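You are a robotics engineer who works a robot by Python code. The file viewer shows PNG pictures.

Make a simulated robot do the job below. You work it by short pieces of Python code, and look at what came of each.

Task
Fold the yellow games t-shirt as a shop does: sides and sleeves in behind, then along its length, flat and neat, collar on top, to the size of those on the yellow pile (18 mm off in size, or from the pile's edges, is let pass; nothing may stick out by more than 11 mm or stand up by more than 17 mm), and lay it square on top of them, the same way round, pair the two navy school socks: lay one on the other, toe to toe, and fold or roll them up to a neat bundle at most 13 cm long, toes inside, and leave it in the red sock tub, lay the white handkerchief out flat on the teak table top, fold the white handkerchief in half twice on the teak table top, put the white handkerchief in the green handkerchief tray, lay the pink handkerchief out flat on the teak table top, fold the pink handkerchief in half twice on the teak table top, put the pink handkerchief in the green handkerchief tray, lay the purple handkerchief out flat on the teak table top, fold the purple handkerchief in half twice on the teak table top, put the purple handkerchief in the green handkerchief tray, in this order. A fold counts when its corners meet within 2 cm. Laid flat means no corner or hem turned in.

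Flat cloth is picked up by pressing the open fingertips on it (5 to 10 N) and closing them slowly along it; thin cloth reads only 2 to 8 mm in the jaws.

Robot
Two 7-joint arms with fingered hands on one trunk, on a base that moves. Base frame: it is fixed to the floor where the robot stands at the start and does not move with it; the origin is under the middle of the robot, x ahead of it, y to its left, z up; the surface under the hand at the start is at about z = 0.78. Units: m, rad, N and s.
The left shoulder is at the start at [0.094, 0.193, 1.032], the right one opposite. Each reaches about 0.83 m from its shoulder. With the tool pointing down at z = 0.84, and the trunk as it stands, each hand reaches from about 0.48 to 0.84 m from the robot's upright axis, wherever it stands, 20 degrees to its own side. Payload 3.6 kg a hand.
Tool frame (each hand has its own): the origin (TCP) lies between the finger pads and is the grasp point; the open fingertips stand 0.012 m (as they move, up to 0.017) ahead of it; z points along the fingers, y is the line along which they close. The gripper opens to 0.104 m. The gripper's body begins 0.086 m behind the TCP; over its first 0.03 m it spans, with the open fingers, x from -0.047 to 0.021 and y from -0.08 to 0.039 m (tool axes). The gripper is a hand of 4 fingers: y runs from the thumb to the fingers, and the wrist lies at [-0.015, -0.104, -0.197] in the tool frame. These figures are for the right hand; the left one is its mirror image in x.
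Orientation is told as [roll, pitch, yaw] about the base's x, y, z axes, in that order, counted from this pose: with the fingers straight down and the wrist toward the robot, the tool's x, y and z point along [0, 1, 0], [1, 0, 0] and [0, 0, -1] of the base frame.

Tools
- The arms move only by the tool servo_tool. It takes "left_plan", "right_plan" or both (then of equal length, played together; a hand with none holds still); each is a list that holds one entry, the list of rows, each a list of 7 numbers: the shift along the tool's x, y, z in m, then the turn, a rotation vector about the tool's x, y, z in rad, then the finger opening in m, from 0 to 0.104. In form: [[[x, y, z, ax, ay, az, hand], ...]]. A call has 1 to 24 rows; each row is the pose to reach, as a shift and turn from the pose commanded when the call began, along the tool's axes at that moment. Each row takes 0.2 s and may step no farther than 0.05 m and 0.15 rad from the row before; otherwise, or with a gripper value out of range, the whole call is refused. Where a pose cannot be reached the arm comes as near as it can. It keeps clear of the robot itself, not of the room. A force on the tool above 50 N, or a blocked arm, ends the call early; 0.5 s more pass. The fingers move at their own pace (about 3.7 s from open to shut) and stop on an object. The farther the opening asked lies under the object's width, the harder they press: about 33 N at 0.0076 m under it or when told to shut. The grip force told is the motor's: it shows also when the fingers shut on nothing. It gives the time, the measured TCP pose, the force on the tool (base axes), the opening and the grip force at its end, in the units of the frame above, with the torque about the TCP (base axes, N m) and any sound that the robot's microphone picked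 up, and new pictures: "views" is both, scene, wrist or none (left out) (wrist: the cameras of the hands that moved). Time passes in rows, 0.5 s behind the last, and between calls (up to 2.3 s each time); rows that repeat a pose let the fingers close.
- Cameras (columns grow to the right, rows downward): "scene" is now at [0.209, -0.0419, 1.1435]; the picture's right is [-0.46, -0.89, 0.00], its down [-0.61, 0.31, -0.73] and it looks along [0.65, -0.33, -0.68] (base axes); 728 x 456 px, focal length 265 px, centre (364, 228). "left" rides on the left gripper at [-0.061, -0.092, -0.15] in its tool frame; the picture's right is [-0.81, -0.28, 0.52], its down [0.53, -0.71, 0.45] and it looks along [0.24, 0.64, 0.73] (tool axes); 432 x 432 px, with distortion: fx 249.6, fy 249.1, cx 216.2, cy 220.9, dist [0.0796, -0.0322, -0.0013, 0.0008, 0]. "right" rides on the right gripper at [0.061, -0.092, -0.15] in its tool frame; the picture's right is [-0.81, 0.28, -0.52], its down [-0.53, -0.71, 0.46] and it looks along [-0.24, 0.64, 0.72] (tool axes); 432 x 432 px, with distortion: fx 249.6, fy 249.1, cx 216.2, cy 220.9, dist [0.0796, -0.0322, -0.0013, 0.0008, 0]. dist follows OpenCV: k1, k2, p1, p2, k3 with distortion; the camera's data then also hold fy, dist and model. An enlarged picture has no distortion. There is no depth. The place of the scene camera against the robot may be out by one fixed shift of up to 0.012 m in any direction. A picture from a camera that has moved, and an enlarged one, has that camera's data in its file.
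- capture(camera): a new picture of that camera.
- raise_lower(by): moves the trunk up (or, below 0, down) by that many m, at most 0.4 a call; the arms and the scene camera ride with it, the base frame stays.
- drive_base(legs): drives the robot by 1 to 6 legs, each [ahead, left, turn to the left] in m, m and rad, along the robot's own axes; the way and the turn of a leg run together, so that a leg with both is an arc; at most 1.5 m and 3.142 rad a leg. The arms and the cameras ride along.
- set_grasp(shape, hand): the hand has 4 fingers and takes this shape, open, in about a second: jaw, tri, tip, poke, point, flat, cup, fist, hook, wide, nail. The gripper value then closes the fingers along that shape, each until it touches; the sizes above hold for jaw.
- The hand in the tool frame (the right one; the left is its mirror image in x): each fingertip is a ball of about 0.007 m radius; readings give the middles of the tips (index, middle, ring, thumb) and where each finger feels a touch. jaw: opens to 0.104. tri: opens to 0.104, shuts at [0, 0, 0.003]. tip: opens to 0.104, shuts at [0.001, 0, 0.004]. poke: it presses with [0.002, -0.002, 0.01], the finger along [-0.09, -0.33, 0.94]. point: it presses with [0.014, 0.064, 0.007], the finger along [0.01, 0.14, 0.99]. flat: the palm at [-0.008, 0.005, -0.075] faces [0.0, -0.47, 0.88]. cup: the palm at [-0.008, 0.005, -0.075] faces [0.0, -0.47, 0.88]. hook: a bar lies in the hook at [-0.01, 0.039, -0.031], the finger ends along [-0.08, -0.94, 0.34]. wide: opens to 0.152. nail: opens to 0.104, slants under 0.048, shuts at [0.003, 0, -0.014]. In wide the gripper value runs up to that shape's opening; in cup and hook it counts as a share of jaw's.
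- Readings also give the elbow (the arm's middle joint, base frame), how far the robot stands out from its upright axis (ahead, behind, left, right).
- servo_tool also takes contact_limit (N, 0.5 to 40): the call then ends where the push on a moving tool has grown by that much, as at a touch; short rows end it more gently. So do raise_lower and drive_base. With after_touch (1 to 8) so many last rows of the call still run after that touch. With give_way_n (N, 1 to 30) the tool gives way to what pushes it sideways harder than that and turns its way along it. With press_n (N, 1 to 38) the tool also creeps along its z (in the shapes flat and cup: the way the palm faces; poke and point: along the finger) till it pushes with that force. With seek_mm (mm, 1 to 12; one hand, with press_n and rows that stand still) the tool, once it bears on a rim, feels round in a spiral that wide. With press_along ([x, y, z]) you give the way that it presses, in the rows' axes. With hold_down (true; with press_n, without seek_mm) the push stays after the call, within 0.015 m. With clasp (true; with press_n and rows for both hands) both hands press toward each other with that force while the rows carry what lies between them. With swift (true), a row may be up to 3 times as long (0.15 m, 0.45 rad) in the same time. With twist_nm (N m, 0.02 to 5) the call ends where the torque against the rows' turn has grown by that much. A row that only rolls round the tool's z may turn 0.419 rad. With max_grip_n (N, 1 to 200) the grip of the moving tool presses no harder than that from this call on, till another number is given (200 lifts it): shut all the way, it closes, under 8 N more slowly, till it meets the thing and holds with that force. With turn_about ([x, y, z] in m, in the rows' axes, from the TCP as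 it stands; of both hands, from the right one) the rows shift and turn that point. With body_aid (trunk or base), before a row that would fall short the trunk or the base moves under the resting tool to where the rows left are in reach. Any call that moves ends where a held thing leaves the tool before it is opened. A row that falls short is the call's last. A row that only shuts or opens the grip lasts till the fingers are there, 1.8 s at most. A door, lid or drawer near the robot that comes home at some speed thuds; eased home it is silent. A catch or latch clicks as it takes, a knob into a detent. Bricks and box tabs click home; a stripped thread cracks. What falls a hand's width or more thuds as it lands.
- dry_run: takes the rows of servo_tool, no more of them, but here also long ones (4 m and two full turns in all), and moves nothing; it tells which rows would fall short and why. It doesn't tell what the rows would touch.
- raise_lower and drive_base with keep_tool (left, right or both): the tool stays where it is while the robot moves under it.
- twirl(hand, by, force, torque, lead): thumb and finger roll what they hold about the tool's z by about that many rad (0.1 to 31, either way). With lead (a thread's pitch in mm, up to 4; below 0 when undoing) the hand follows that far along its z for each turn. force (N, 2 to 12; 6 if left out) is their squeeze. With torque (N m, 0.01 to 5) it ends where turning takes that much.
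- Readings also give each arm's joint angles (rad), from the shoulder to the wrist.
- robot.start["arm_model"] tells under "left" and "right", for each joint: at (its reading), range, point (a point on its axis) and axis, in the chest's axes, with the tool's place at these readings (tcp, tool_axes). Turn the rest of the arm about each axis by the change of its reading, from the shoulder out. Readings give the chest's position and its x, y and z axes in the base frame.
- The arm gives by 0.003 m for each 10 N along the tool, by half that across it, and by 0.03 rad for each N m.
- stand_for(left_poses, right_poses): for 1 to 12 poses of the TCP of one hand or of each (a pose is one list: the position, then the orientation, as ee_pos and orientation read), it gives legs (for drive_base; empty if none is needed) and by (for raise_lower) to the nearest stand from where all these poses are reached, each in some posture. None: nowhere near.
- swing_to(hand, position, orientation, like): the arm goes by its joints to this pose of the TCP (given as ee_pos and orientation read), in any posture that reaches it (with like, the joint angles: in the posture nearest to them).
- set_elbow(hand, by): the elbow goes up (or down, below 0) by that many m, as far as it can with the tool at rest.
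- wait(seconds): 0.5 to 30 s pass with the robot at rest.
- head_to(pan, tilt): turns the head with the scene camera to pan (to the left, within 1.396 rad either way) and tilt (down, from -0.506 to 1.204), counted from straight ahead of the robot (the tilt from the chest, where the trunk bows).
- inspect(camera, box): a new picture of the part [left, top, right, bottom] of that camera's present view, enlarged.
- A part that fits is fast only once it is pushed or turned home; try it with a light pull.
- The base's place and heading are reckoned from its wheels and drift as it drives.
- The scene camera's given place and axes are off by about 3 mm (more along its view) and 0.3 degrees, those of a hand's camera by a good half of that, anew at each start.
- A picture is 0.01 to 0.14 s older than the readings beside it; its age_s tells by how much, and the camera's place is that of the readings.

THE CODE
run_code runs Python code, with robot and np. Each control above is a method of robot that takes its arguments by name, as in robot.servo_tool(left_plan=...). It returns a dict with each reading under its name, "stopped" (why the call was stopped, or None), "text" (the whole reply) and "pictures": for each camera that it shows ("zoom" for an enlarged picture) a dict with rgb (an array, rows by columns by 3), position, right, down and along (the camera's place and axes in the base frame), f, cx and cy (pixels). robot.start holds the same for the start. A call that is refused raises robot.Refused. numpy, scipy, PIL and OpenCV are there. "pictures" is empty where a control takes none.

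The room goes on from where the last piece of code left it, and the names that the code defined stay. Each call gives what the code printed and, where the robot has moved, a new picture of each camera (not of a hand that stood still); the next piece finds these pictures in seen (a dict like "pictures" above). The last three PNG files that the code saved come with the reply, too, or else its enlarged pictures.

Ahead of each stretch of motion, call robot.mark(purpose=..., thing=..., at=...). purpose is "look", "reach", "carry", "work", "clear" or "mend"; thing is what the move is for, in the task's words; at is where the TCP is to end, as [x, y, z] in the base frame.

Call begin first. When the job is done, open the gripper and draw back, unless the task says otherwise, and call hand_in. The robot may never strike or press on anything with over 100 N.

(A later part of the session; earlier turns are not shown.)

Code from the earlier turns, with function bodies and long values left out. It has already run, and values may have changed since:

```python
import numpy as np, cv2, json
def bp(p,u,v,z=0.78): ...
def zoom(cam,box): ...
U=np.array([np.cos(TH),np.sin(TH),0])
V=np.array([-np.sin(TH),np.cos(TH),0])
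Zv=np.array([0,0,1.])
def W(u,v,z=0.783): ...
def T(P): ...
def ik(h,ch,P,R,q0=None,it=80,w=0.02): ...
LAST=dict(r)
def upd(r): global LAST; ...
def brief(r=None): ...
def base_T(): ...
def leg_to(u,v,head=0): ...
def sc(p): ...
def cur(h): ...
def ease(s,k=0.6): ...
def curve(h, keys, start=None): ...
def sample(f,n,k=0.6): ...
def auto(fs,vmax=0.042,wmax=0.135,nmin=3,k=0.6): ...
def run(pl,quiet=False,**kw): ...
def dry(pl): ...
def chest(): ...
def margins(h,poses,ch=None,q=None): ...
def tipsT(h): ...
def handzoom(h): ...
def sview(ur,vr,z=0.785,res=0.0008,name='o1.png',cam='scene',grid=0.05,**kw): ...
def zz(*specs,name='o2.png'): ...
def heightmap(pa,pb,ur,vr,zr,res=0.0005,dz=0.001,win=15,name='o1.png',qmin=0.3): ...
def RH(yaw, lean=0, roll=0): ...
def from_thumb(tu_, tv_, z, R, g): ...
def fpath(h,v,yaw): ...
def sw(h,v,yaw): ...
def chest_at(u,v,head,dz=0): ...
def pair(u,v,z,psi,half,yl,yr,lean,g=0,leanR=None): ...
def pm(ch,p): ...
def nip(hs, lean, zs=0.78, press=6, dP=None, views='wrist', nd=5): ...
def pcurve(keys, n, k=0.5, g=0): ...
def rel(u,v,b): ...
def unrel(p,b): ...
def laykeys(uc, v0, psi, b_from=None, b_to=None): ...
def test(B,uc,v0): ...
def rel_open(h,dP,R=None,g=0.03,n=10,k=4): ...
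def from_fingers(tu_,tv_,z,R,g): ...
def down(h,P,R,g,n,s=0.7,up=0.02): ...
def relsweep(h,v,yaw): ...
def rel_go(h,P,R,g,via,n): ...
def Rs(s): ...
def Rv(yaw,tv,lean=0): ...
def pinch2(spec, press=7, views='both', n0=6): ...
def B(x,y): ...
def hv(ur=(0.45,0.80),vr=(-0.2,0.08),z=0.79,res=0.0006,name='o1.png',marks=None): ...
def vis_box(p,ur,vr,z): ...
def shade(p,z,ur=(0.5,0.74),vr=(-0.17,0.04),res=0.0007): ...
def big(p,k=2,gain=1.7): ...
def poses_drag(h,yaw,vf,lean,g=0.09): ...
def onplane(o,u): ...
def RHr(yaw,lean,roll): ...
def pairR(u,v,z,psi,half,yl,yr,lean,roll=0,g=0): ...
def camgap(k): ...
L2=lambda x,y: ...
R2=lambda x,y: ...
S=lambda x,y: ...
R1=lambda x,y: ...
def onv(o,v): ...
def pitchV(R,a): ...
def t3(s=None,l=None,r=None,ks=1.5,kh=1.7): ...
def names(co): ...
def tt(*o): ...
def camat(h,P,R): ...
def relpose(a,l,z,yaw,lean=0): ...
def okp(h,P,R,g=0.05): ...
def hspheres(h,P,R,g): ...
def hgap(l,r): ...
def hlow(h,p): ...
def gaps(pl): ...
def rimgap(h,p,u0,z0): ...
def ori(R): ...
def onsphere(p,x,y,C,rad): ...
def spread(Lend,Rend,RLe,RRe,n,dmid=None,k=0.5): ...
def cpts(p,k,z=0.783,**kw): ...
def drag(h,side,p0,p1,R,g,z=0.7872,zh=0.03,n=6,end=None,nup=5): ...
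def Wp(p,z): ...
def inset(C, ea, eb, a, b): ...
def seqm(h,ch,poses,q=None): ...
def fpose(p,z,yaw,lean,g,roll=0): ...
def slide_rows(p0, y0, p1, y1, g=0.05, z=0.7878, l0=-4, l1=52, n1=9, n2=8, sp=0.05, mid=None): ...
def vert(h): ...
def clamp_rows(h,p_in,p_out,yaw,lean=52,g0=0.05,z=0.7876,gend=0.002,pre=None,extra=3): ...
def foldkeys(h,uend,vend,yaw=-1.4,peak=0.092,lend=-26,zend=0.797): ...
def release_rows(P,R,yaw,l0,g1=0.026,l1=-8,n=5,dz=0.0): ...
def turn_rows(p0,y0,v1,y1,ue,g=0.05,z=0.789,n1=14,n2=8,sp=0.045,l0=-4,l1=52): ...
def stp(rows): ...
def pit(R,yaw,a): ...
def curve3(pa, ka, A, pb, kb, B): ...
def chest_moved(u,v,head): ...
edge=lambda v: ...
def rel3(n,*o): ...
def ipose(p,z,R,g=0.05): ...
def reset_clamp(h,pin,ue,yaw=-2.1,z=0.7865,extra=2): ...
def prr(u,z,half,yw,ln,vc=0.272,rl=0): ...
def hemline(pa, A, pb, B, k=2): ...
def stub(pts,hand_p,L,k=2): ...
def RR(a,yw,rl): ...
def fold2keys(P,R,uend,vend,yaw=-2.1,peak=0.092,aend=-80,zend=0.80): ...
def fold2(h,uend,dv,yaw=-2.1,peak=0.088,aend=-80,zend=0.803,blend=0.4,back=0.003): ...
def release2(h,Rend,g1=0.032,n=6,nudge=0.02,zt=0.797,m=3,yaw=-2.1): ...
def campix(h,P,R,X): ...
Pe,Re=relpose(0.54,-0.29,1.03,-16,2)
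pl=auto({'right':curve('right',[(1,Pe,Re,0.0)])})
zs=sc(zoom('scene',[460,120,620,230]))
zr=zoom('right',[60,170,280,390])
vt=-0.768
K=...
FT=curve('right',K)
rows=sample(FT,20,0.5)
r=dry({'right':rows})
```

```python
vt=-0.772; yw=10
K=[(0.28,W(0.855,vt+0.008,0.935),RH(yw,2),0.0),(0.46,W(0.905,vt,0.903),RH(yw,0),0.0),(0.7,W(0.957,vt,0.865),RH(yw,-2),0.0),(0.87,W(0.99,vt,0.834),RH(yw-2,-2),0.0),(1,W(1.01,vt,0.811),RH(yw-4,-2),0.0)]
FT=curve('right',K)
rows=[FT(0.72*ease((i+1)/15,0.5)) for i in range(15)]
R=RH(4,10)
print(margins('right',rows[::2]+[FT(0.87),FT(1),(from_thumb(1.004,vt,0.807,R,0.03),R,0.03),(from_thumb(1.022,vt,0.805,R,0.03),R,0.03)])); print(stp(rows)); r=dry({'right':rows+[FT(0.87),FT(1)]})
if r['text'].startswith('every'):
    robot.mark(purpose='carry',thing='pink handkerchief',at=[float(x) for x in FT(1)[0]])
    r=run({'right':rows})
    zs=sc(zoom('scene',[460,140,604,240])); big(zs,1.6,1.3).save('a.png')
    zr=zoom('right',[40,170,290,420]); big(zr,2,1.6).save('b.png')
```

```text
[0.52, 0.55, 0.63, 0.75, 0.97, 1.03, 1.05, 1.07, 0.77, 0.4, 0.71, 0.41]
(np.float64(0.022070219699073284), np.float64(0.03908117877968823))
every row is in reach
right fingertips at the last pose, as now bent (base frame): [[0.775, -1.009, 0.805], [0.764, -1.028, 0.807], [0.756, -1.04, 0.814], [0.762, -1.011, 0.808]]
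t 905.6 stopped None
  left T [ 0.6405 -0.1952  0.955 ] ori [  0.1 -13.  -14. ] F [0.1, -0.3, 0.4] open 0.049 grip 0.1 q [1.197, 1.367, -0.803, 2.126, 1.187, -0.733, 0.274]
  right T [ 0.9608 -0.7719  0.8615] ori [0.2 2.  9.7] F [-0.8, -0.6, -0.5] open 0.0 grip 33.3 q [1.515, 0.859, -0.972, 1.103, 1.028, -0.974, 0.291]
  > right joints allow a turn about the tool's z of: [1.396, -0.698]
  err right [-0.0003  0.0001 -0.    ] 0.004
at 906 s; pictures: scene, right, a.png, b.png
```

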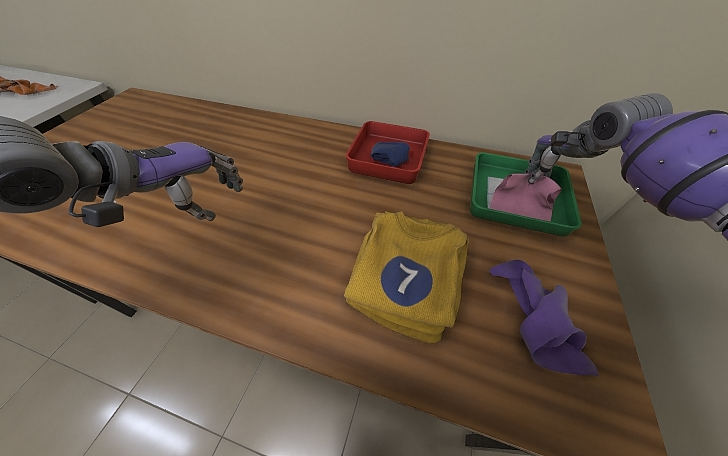

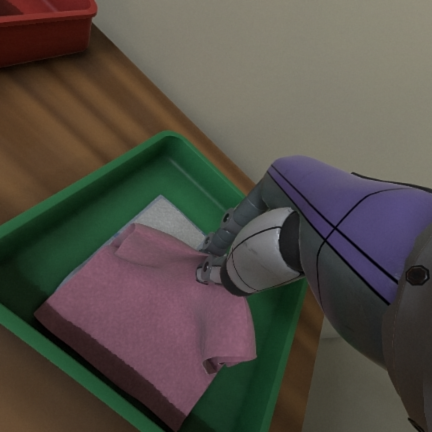

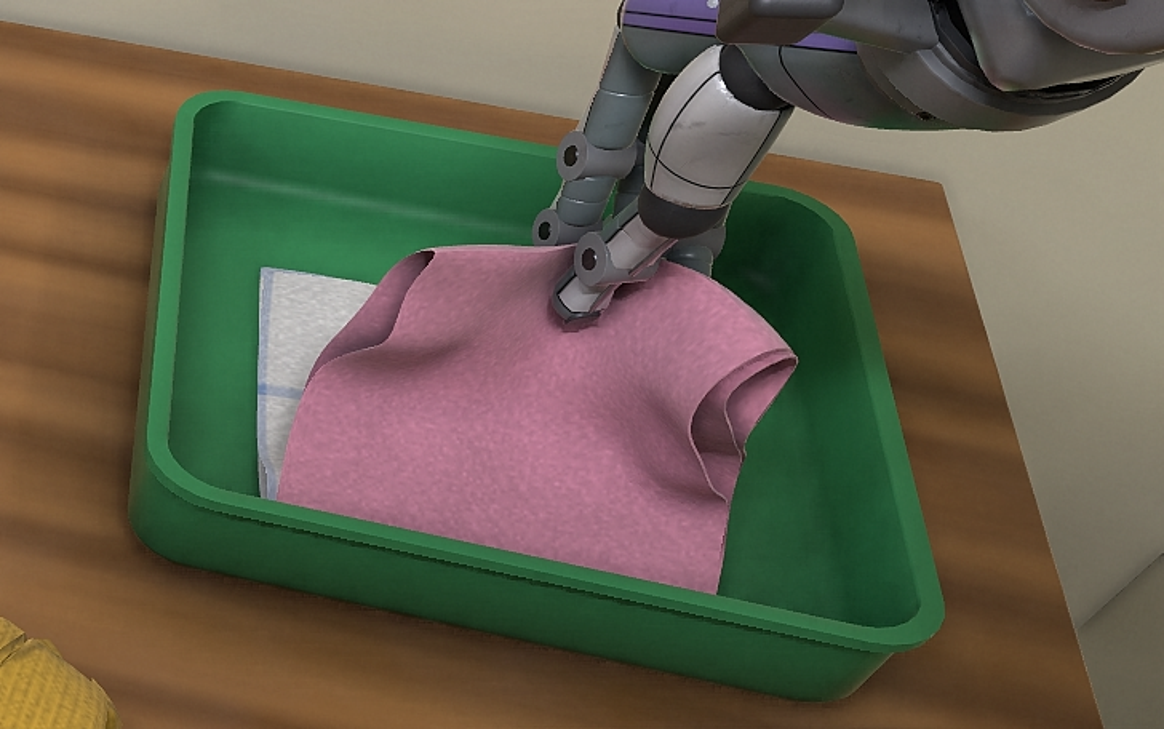

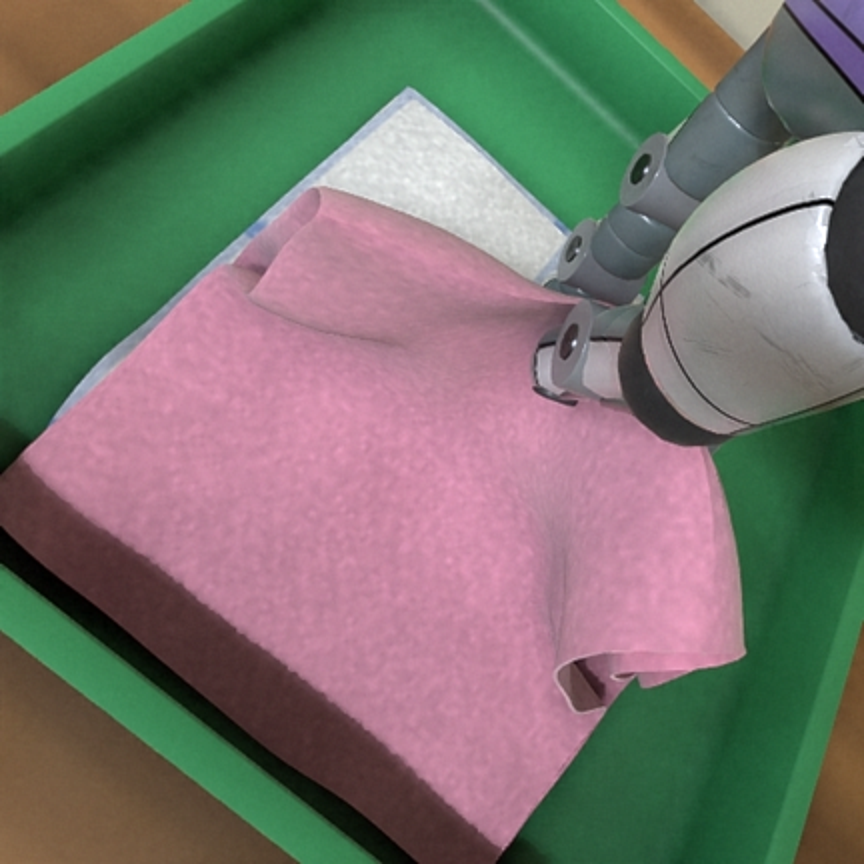

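```python
pr=robot.capture(camera='right')['pictures']['right']
cpts(zr,2,z=0.793,hemL=(0,522),hemM=(250,735),wFL=(410,88))
rows=[FT(s) for s in (0.745,0.79,0.84,0.89,0.94,0.98,1.0)]
rows=[(P+(V*0.004+U*0.0)*(i+1)/7,R,g) for i,(P,R,g) in enumerate(rows)]
robot.mark(purpose='carry',thing='pink handkerchief',at=[float(x) for x in rows[-1][0]])
r=run({'right':rows}); print(np.round(tipsT('right'),4))
zs=sc(zoom('scene',[460,140,604,240])); big(zs,1.6,1.3).save('a.png')
zr=zoom('right',[0,130,300,430]); big(zr,2,1.6).save('b.png')
```

```text
{'hemL': [0.8867, -0.7039], 'hemM': [0.8816, -0.7698], 'wFL': [1.0355, -0.7]}
t 907.3 stopped None
  left T [ 0.6403 -0.195   0.955 ] ori [  0.1 -13.  -14. ] F [0.1, -0.3, 0.2] open 0.049 grip 0.1 q [1.197, 1.365, -0.803, 2.126, 1.187, -0.733, 0.276]
  right T [ 1.0099 -0.7673  0.8123] ori [0.  2.1 6.2] F [-1.2, -0.7, 1.8] open 0.0 grip 33.2 q [1.634, 0.529, -0.948, 0.431, 1.07, -0.794, -0.012]
  > right joints allow a turn about the tool's z of: [0.698, 0.0]
  err right [-0.0001  0.0007  0.0013] 0.004
[[ 1.0177 -0.7594  0.8066]
 [ 1.0123 -0.7807  0.8082]
 [ 1.0087 -0.7939  0.8151]
 [ 1.0066 -0.7649  0.8093]]
at 908 s; pictures: scene, right, a.png, b.png
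```

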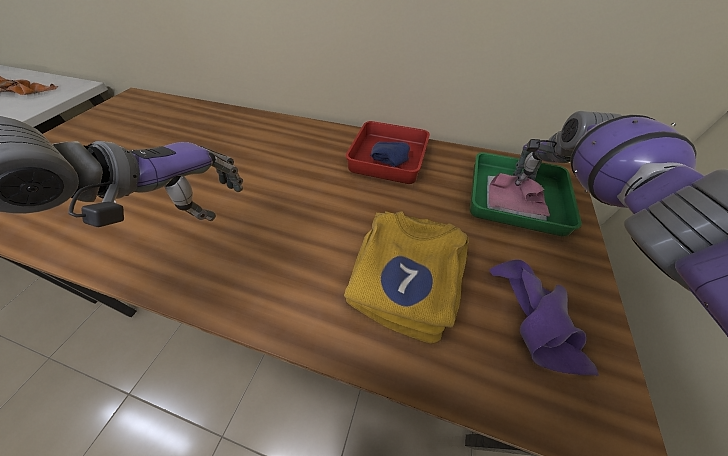

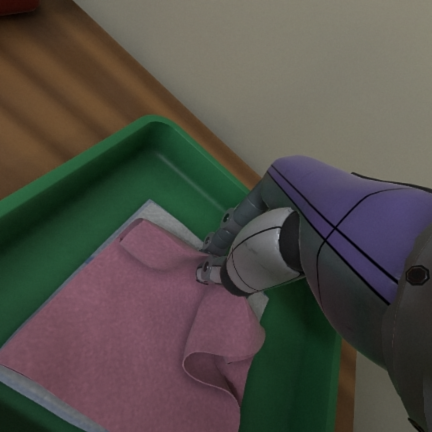

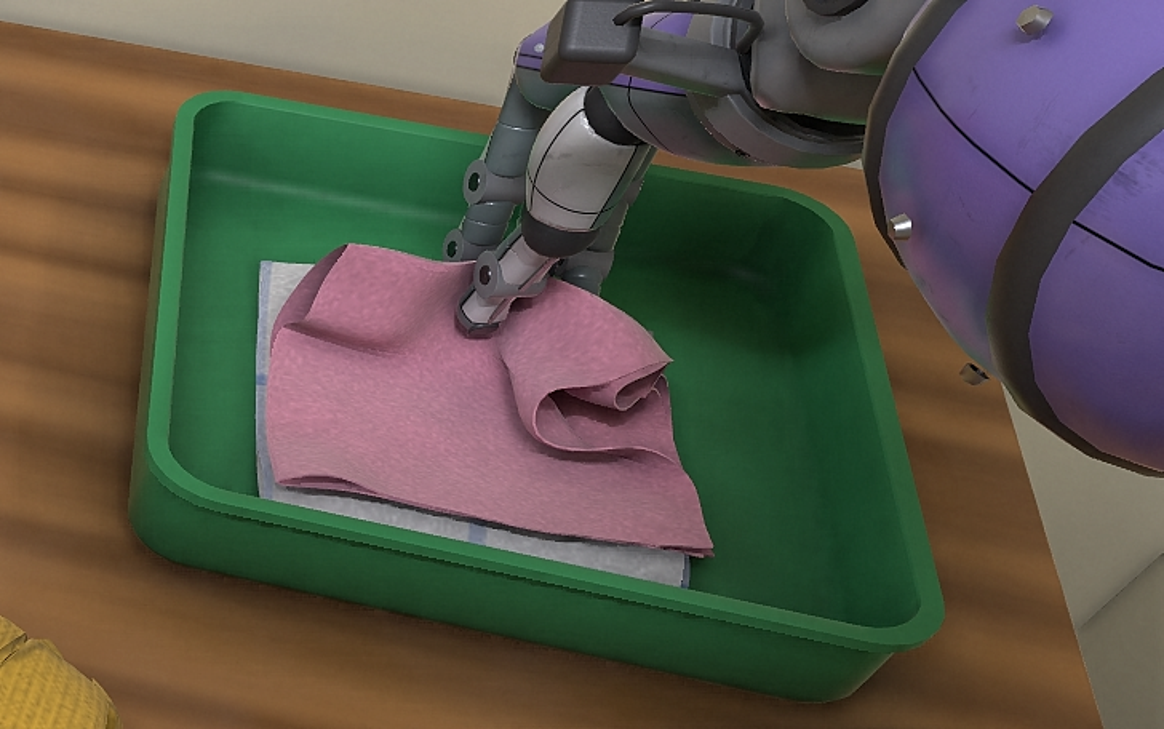

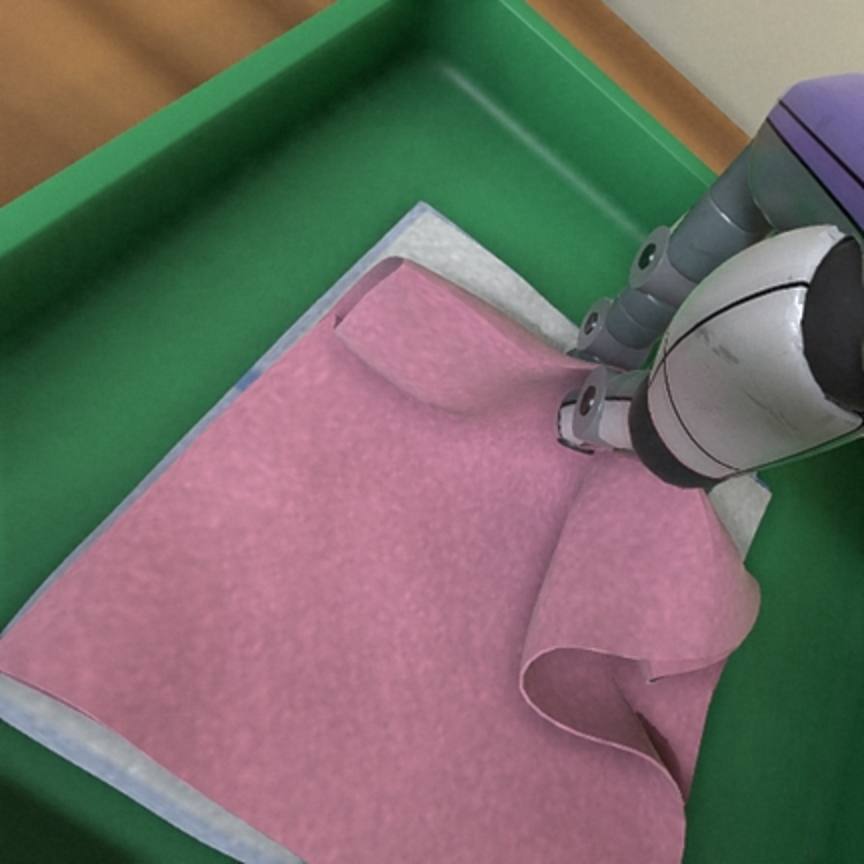

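```python
rows=release2('right',RH(10,12),g1=0.03,n=6,nudge=0.012,zt=0.809,m=2)
print(margins('right',rows),[rimgap('right',p,1.095,0.822) for p in rows]); r=dry({'right':rows})
if r['text'].startswith('every'):
    robot.mark(purpose='clear',thing='pink handkerchief',at=[float(x) for x in rows[-1][0]])
    r=run({'right':rows}); print(np.round(tipsT('right'),4))
    zs=sc(zoom('scene',[460,140,604,240])); big(zs,1.6,1.3).save('a.png')
    zr=zoom('right',[0,130,300,430]); big(zr,2,1.6).save('b.png')
```

```text
[0.56, 0.64, 0.69, 0.72, 0.75, 0.73, 0.66, 0.57] [0.041, 0.04, 0.038, 0.036, 0.035, 0.032, 0.027, 0.022]
every row is in reach
right fingertips at the last pose, as now bent (base frame): [[0.802, -1.01, 0.812], [0.792, -1.029, 0.812], [0.783, -1.041, 0.818], [0.789, -1.014, 0.812]]
t 909.5 stopped None
  left T [ 0.6405 -0.195   0.9549] ori [  0.1 -13.  -14. ] F [0.1, -0.1, 0.2] open 0.049 grip 0.0 q [1.197, 1.367, -0.803, 2.126, 1.187, -0.733, 0.276]
  right T [ 1.0357 -0.7655  0.8155] ori [ -0.1 -11.9   9.9] F [-0.6, -0.6, -0.3] open 0.0305 grip 0.1 q [1.517, 0.611, -0.909, 0.6, 1.079, -0.538, -0.026]
  > right joints allow a turn about the tool's z of: [0.0, 0.0]
  err right [ 0.0004 -0.0006 -0.0015] 0.004
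[[ 1.0566 -0.7559  0.816 ]
 [ 1.0595 -0.7716  0.8164]
 [ 1.0608 -0.7887  0.8201]
 [ 1.0145 -0.7686  0.8078]]
at 910 s; pictures: scene, right, a.png, b.png
```

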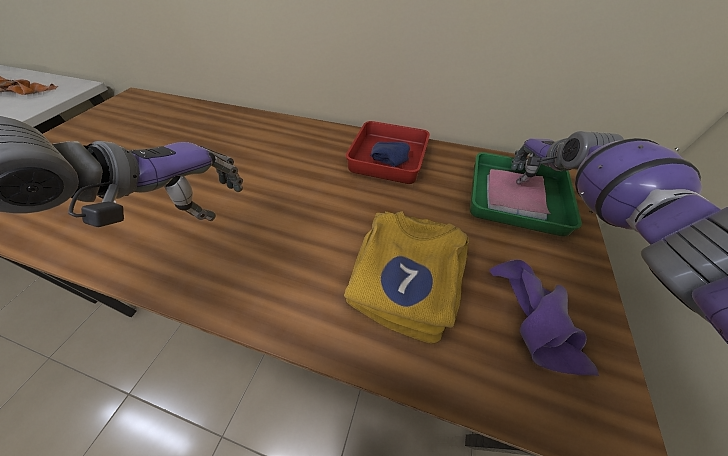

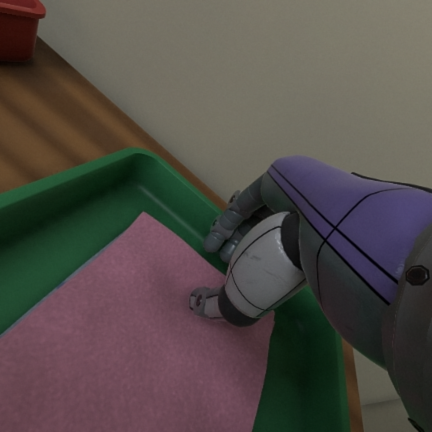

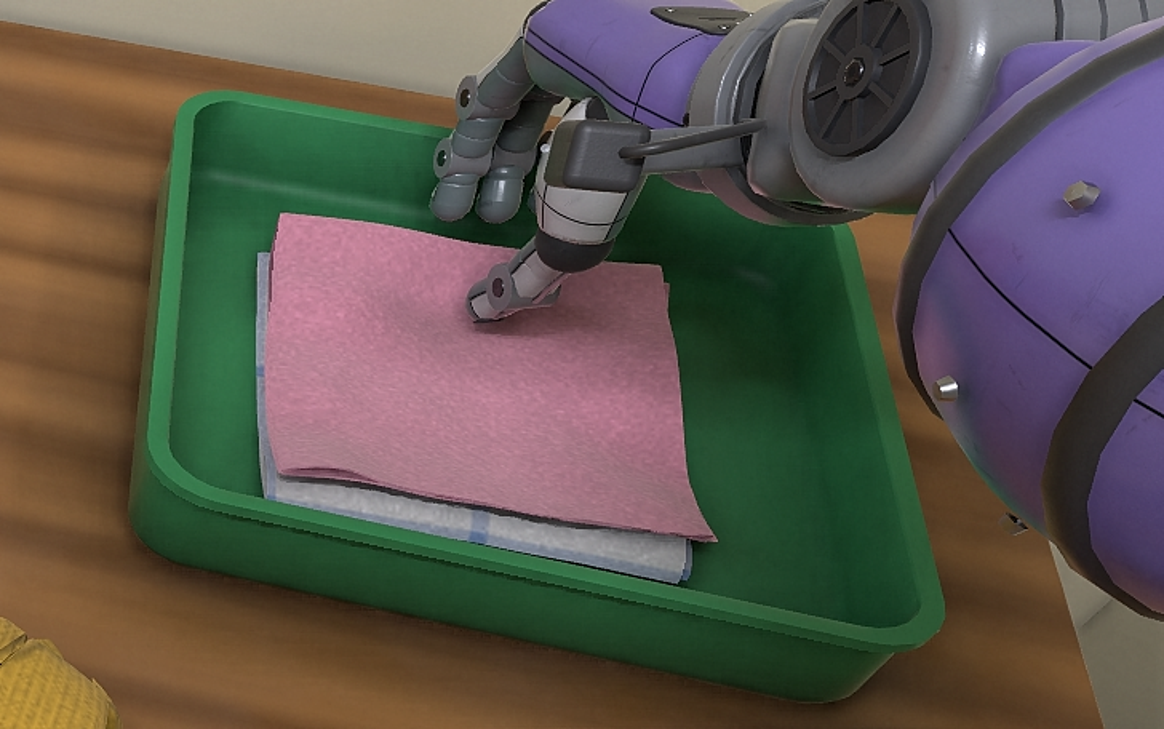

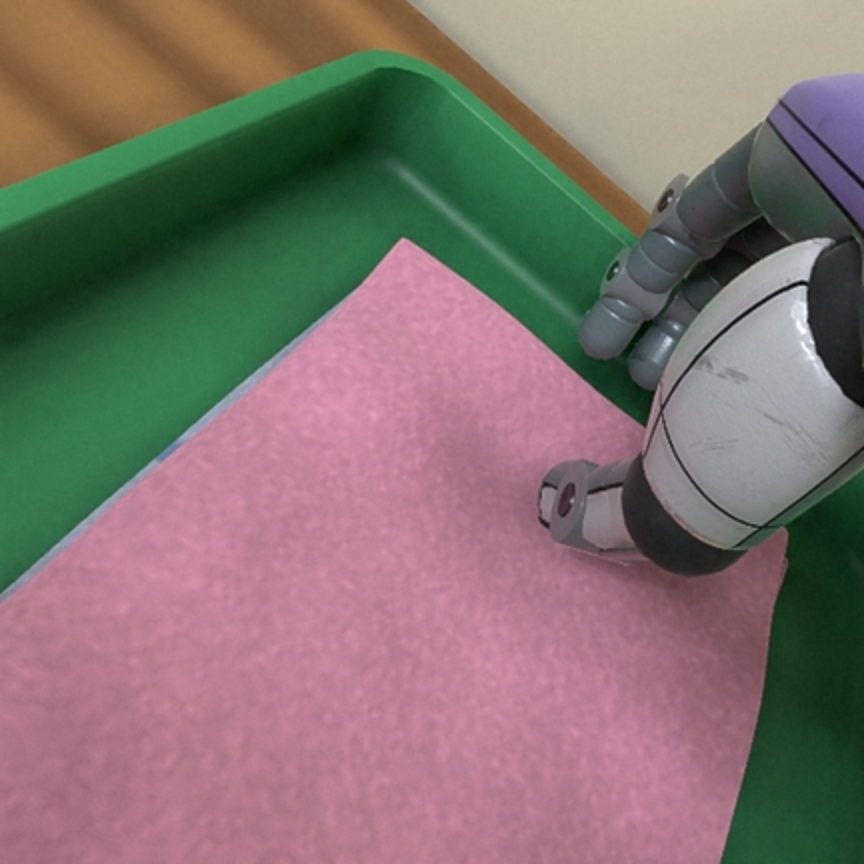

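```python
zs=sc(zoom('scene',[440,250,648,380])); big(zs,1.8,1.7).save('a.png'); zs_p=zs
z2=sview((0.42,0.84),(-0.96,-0.58),z=0.785,res=0.0005,grid=0.02,name='o1.png')
z3=sview((0.38,0.56),(-0.96,0.2),z=0.78,res=0.001,grid=0.05,name='o2.png')
```

```text
at 910 s; pictures: a.png, o1.png, o2.png
```

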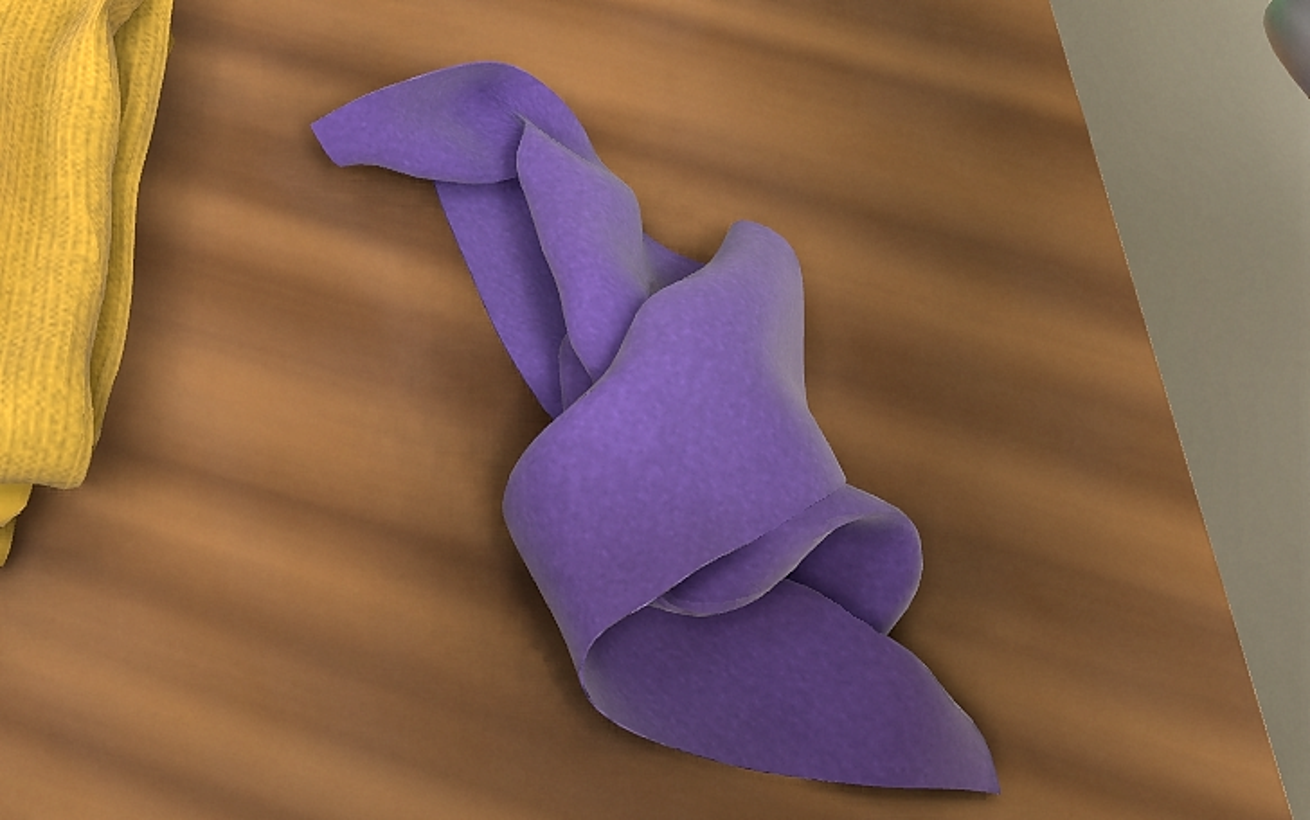

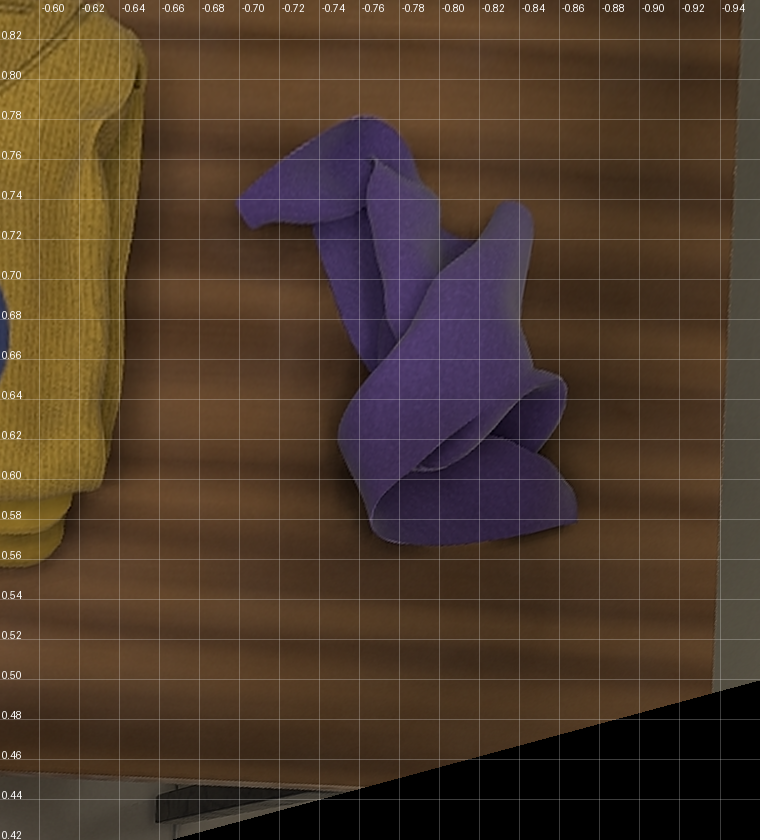

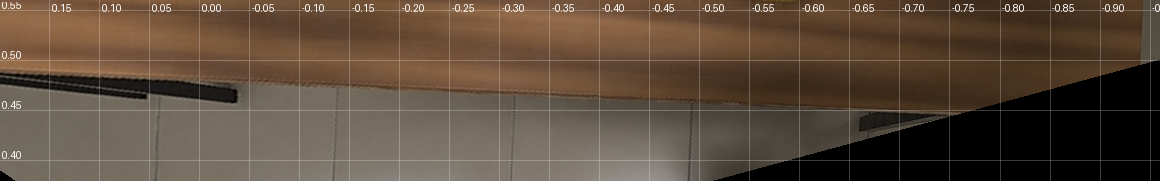

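```python
P,R=cur('right')
fr=curve('right',[(0.2,P+Zv*0.04-U*0.008,R,0.035),(0.55,W(0.90,-0.79,0.92),RH(15,6),0.045),(1,W(0.72,-0.83,0.91),RH(30,2),0.05)])
pl=auto({'right':fr}); print(len(pl['right']),[rimgap('right',p,0.875,0.822) for p in pl['right']],[rimgap('right',p,1.095,0.822) for p in pl['right']][:4])
q=np.array(LAST['right_joint angles'])
for P_,R_,g in pl['right']: q,e,m,Pj=ik('right',chest(),P_,R_,q0=q,it=40)
print(np.round([T(x) for x in Pj],3)); print(campix('right',*pl['right'][-1][:2],W(0.745,-0.76,0.81)),campix('right',*pl['right'][-1][:2],W(0.58,-0.86,0.79)))
r=dry(pl)
```

```text
16 [0.093, 0.095, 0.098, 0.101, 0.104, 0.101, 0.088, 0.083, 0.085, 0.09, 0.089, 0.094, 0.104, 0.115, 0.126, 0.134] [0.025, 0.027, 0.033, 0.042]
[[ 0.324 -0.667  1.174]
 [ 0.342 -0.733  1.174]
 [ 0.354 -0.823  1.195]
 [ 0.41  -1.033  1.232]
 [ 0.493 -1.006  1.191]
 [ 0.631 -0.899  1.104]
 [ 0.661 -0.881  1.061]]
(array([144., 239.]), array([ 0.605, -0.826,  1.057])) (array([  7., 472.]), array([ 0.605, -0.826,  1.057]))
every row is in reach
right fingertips at the last pose, as now bent (base frame): [[0.489, -0.982, 0.906], [0.494, -0.998, 0.906], [0.498, -1.014, 0.91], [0.447, -0.999, 0.906]]
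at 910 s; pictures: scene
```

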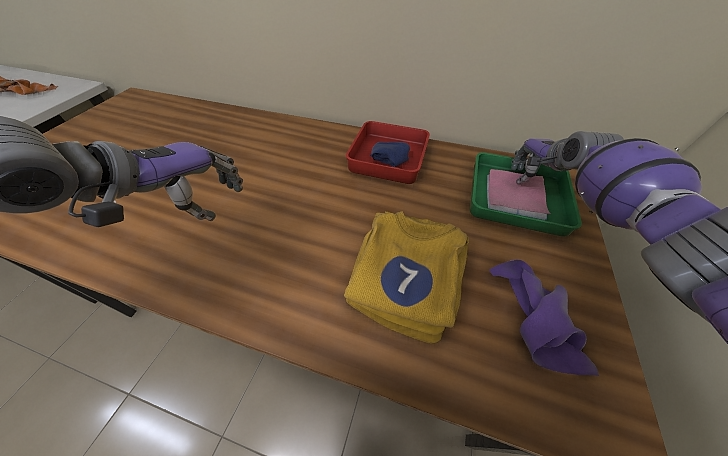

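```python
ps=sc(robot.capture(camera='scene')['pictures']['scene'])
C=T(ps['position'])
for x,y in((604,222),(640,192),(728,120)):
    X=T(bp(ps,x,y,0.5)); d=X-C
    print([np.round(C+d*(uw-C[0])/d[0],3) for uw in(1.12,1.15)])
for P1,yw in(((0.70,-0.80,0.91),12),((0.68,-0.79,0.91),0),((0.68,-0.77,0.92),10)):
    fr=curve('right',[(0.2,P+Zv*0.04-U*0.008,R,0.035),(0.55,W(0.89,-0.78,0.92),RH(10,6),0.045),(1,W(*P1),RH(yw,2),0.05)])
    pl=auto({'right':fr}); q=np.array(LAST['right_joint angles']); ev=[]
    for P_,R_,g in pl['right']: q,e,m,Pj=ik('right',chest(),P_,R_,q0=q,it=40); ev.append(T(Pj[3])[1])
    print(P1,yw,np.round(ev[::3]+ev[-1:],3),campix('right',*pl['right'][-1][:2],W(0.745,-0.76,0.81)))
print(T(LAST['right_elbow']),LAST['stands out'])
```

```text
[array([ 1.12 , -1.111,  0.63 ]), array([ 1.15 , -1.136,  0.602])]
[array([ 1.12 , -1.117,  0.763]), array([ 1.15 , -1.142,  0.741])]
[array([ 1.12 , -1.129,  0.978]), array([ 1.15 , -1.154,  0.966])]
(0.7, -0.8, 0.91) 12 [-0.827 -0.85  -0.917 -0.989 -1.024 -1.033 -1.034] (array([157., 250.]), array([ 0.592, -0.761,  1.057]))
(0.68, -0.79, 0.91) 0 [-0.827 -0.85  -0.916 -0.988 -1.023 -1.032 -1.033] (array([161., 241.]), array([ 0.583, -0.729,  1.057]))
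(0.68, -0.77, 0.92) 10 [-0.827 -0.85  -0.916 -0.988 -1.023 -1.032 -1.033] (array([181., 258.]), array([ 0.574, -0.727,  1.067]))
[ 0.61619058 -0.82363473  1.052     ] [0.78, 0.26, 0.56, 0.46]
at 910 s; pictures: none, as the robot has not moved
```

```python
ST=(0.10,-0.49,-25)
ch=chest_moved(*ST)
def elb(h,poses,ch,q=None):
    q=np.array(LAST[h+'_joint angles']) if q is None else q; o=[]
    for P_,R_,g in poses:
        q,e,m,Pj=ik(h,ch,P_,R_,q0=q,it=60); o.append((round(float(m),2) if e<0.003 else -round(float(e),3),np.round(T(Pj[3]),2).tolist()))
    return o
qR=np.array([1.737, 0.321, -1.688, 1.778, 0.651, -1.414, 1.593])
ps_=[(W(0.64,-0.80,0.94),RH(15,0),0),fpose((0.595,-0.838),0.788,30,-4,0.05),fpose((0.53,-0.82),0.788,10,-4,0.05),fpose((0.495,-0.80),0.788,-2,-4,0.05),fpose((0.465,-0.79),0.788,-2,25,0.05),fpose((0.445,-0.79),0.788,-2,52,0.05)]
for o in elb('right',ps_,ch,qR): print(o)
for yw in(-90,-60,-30,0):
  for ln in (0,20): print(yw,ln,elb('left',[(W(0.70,-0.6,0.93),RH(-45,0),0),(W(0.745,-0.76,0.81),RH(yw,ln),0)],ch)[-1])
Pe,Re=relpose(0.62,-0.053,0.95,40,0)
fr=curve('right',[(0.2,P+Zv*0.04-U*0.006,R,0.035),(0.5,W(0.965,-0.69,0.93),RH(24,6),0.045),(1,Pe,Re,0.05)])
pl=auto({'right':fr}); print(len(pl['right']),[hlow('right',p) for p in pl['right']],min(hgap((*cur('left'),0.05),p) for p in pl['right'])); r=dry(pl)
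```

```text
(0.95, [0.27, -0.94, 1.12])
(1.07, [0.21, -0.95, 1.05])
(0.67, [0.15, -0.97, 1.04])
(0.46, [0.13, -0.97, 1.03])
(0.34, [0.02, -0.95, 1.0])
(0.64, [-0.01, -0.91, 0.97])
-90 0 (-0.025, [0.5, -0.51, 1.09])
-90 20 (-0.015, [0.51, -0.49, 1.08])
-60 0 (0.54, [0.51, -0.45, 1.05])
-60 20 (0.75, [0.51, -0.38, 1.01])
-30 0 (0.52, [0.5, -0.45, 1.04])
-30 20 (0.64, [0.48, -0.4, 0.98])
0 0 (0.35, [0.48, -0.51, 1.05])
0 20 (0.4, [0.47, -0.48, 1.0])
16 [0.806, 0.813, 0.824, 0.837, 0.855, 0.879, 0.902, 0.916, 0.922, 0.927, 0.932, 0.935, 0.937, 0.938, 0.939, 0.939] 0.249
every row is in reach
right fingertips at the last pose, as now bent (base frame): [[0.697, -0.639, 0.946], [0.708, -0.652, 0.946], [0.718, -0.664, 0.95], [0.666, -0.672, 0.947]]
at 910 s; pictures: scene
```

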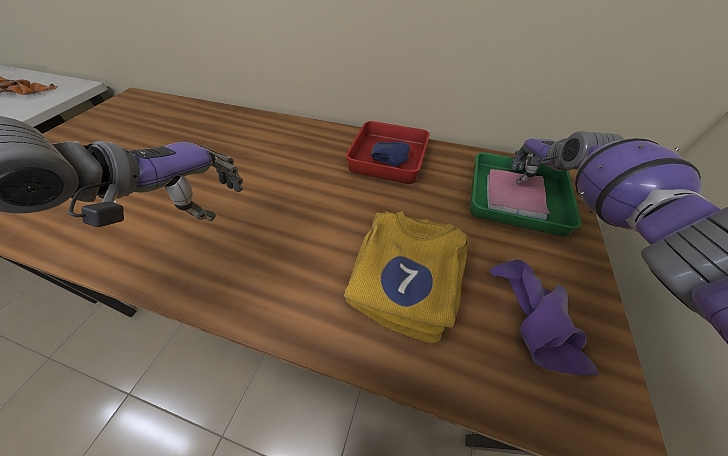

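```python
robot.mark(purpose='clear',thing='pink handkerchief',at=[float(x) for x in Pe])
r=run(pl)
zs=sc(zoom('scene',[460,140,604,240])); big(zs,1.6,1.3).save('a.png'); zs_tray=zs
zs2=sc(zoom('scene',[440,250,648,380])); zs_p=zs2; big(zs2,1.5,1.7).save('b.png')
```

```text
t 913.2 stopped None
  left T [ 0.6405 -0.1952  0.9549] ori [  0.1 -13.  -14. ] F [0.2, -0.2, 0.1] open 0.049 grip 0.2 q [1.197, 1.367, -0.801, 2.126, 1.189, -0.735, 0.274]
  right T [ 0.8355 -0.4496  0.9494] ori [-0.1 -0.1 55.5] F [-0.7, -0.8, -0.6] open 0.0498 grip 0.0 q [1.698, 0.506, -1.1, 1.466, 1.127, -1.175, 0.15]
  > right joints allow a turn about the tool's z of: [2.269, -1.047]
  err right [-0.001  -0.0006 -0.0006] 0.003
at 913 s; pictures: scene, right, a.png, b.png
```

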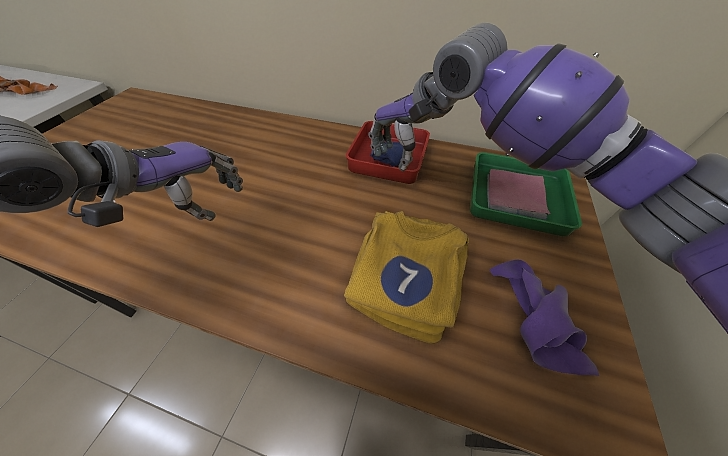

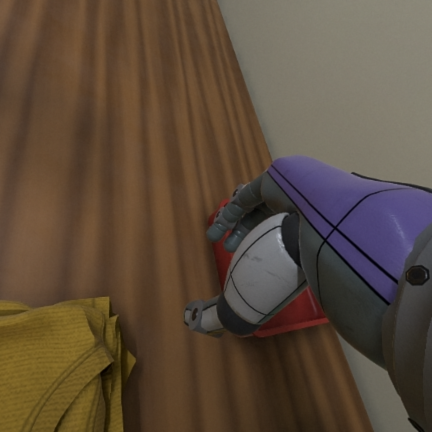

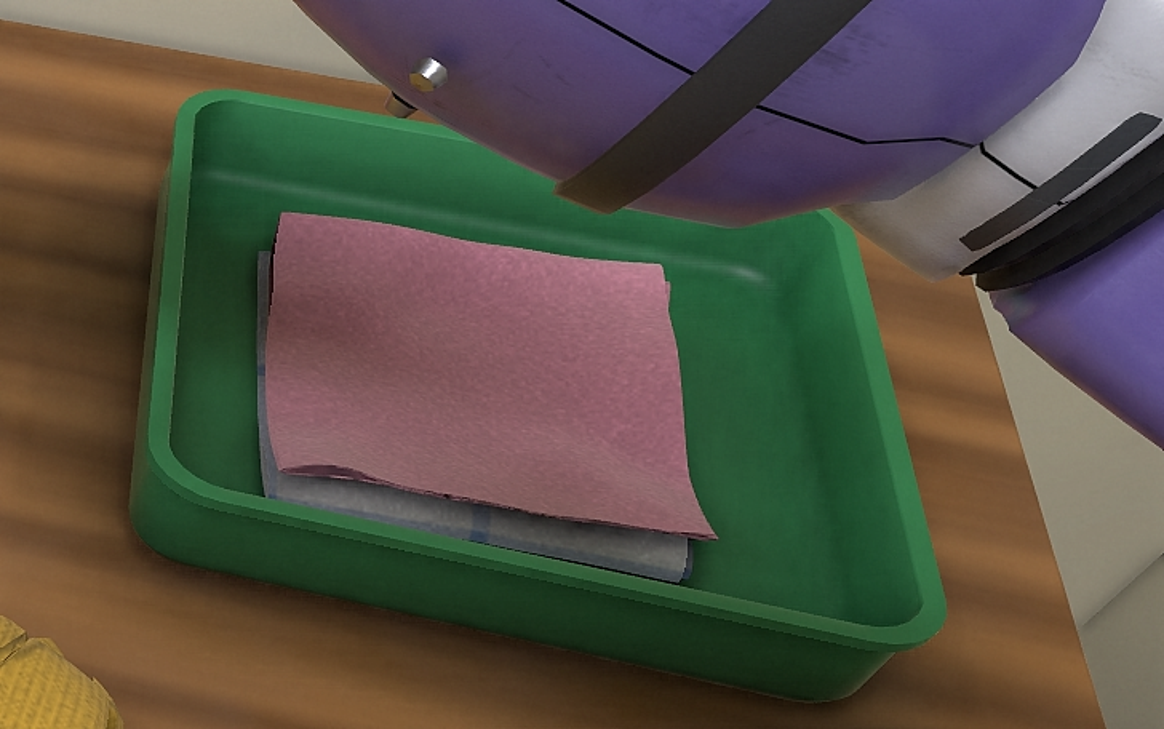

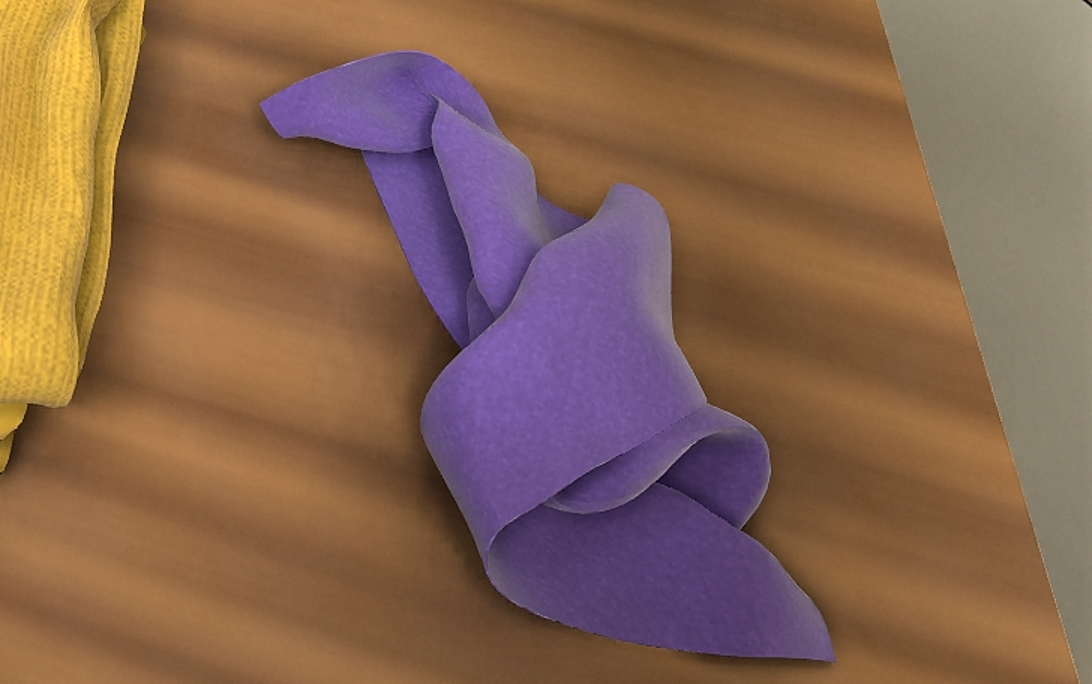

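```python
robot.mark(purpose='reach',thing='purple handkerchief',at=[float(x) for x in W(0.64,-0.80,0.95)])
r=upd(robot.drive_base(legs=[leg_to(*ST)])); brief(r); print(base_T(),T(LAST['right_elbow']))
c,_=campix('right',*cur('right'),W(0.68,-0.78,0.80)); print(c)
zr=zoom('right',[20,120,280,380]); big(zr,2.2,1.8).save('b.png')
```

```text
t 915.5 stopped None
  left T [ 0.662  -0.487   0.9547] ori [  0.1 -13.  -55. ] F [-0.1, -0.2, 0.3] open 0.049 grip 0.1 q [1.199, 1.367, -0.801, 2.128, 1.189, -0.735, 0.274]
  right T [ 0.6427 -0.8069  0.9491] ori [-0.1 -0.1 14.6] F [-0.9, -0.2, -0.5] open 0.0498 grip 0.2 q [1.698, 0.506, -1.1, 1.466, 1.126, -1.175, 0.148]
(np.float64(0.10609657006078459), np.float64(-0.4948993512031886), np.float64(-25.595665469906187)) [ 0.2743365  -0.93050281  1.086     ]
[150. 273.]
at 916 s; pictures: scene, right, left, b.png
```

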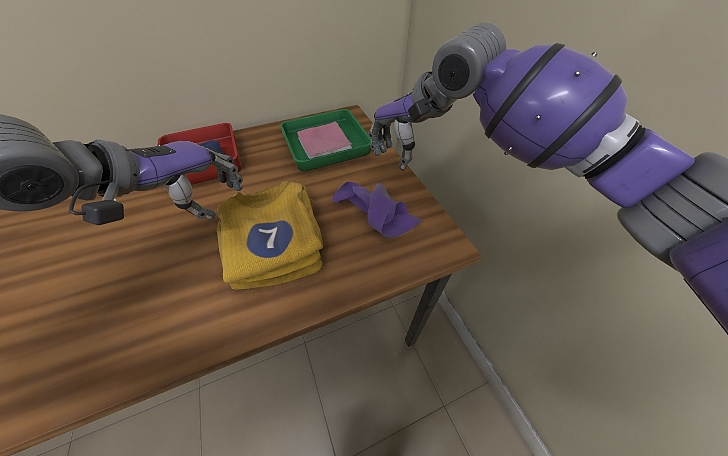

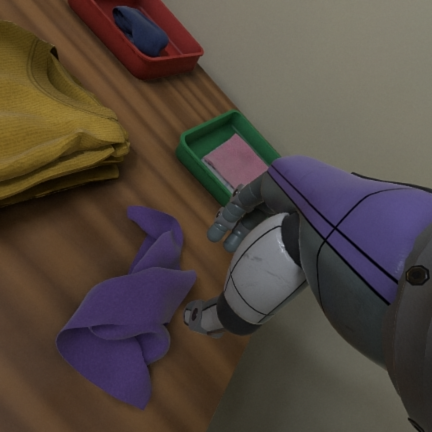

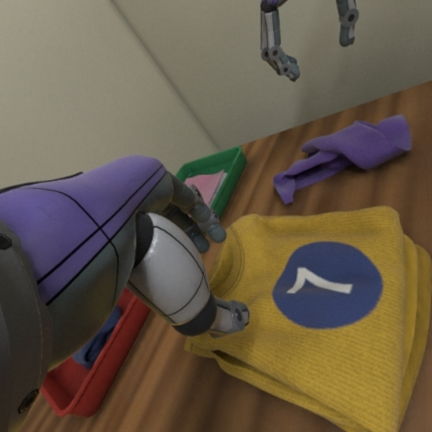

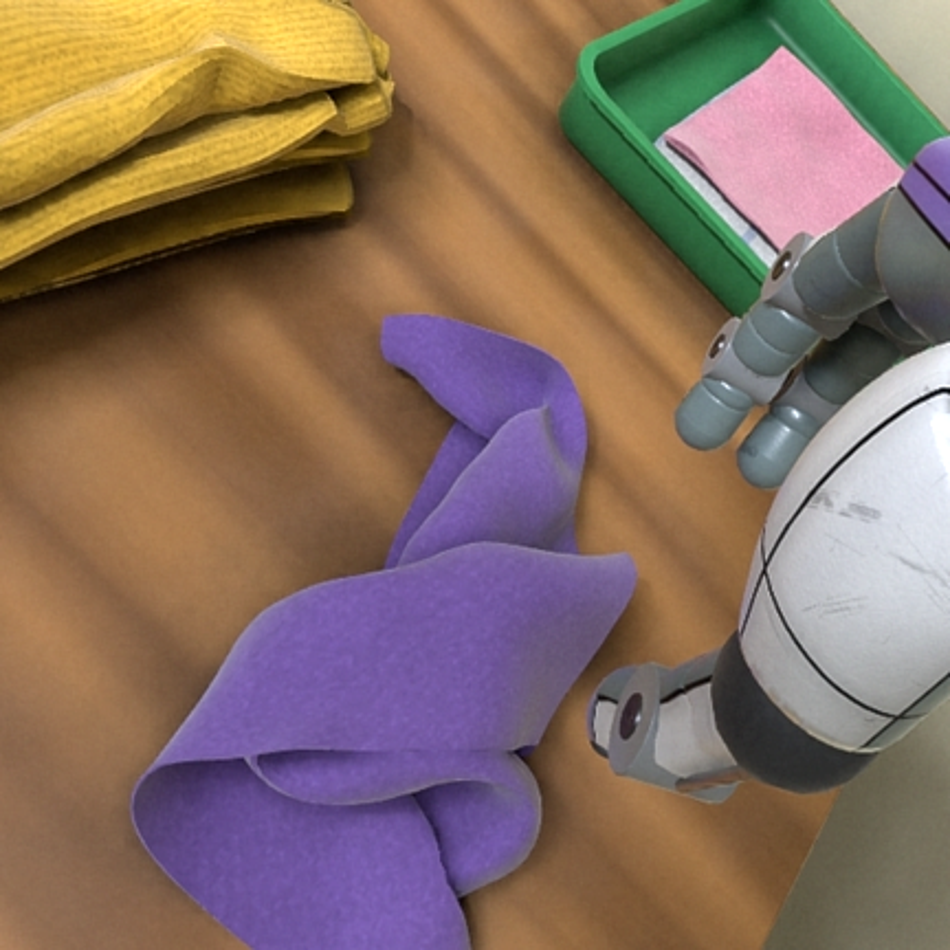

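```python
zl=zoom('left',[262,80,422,240]); big(zl,2.4,2.0).save('a.png')
zs=sc(zoom('scene',[322,172,432,241])); big(zs,1.8,1.9).save('b.png')
zr=zoom('right',[30,195,250,415]); big(zr,2.4,1.9).save('c.png')
```

```text
at 916 s; pictures: a.png, b.png, c.png
```

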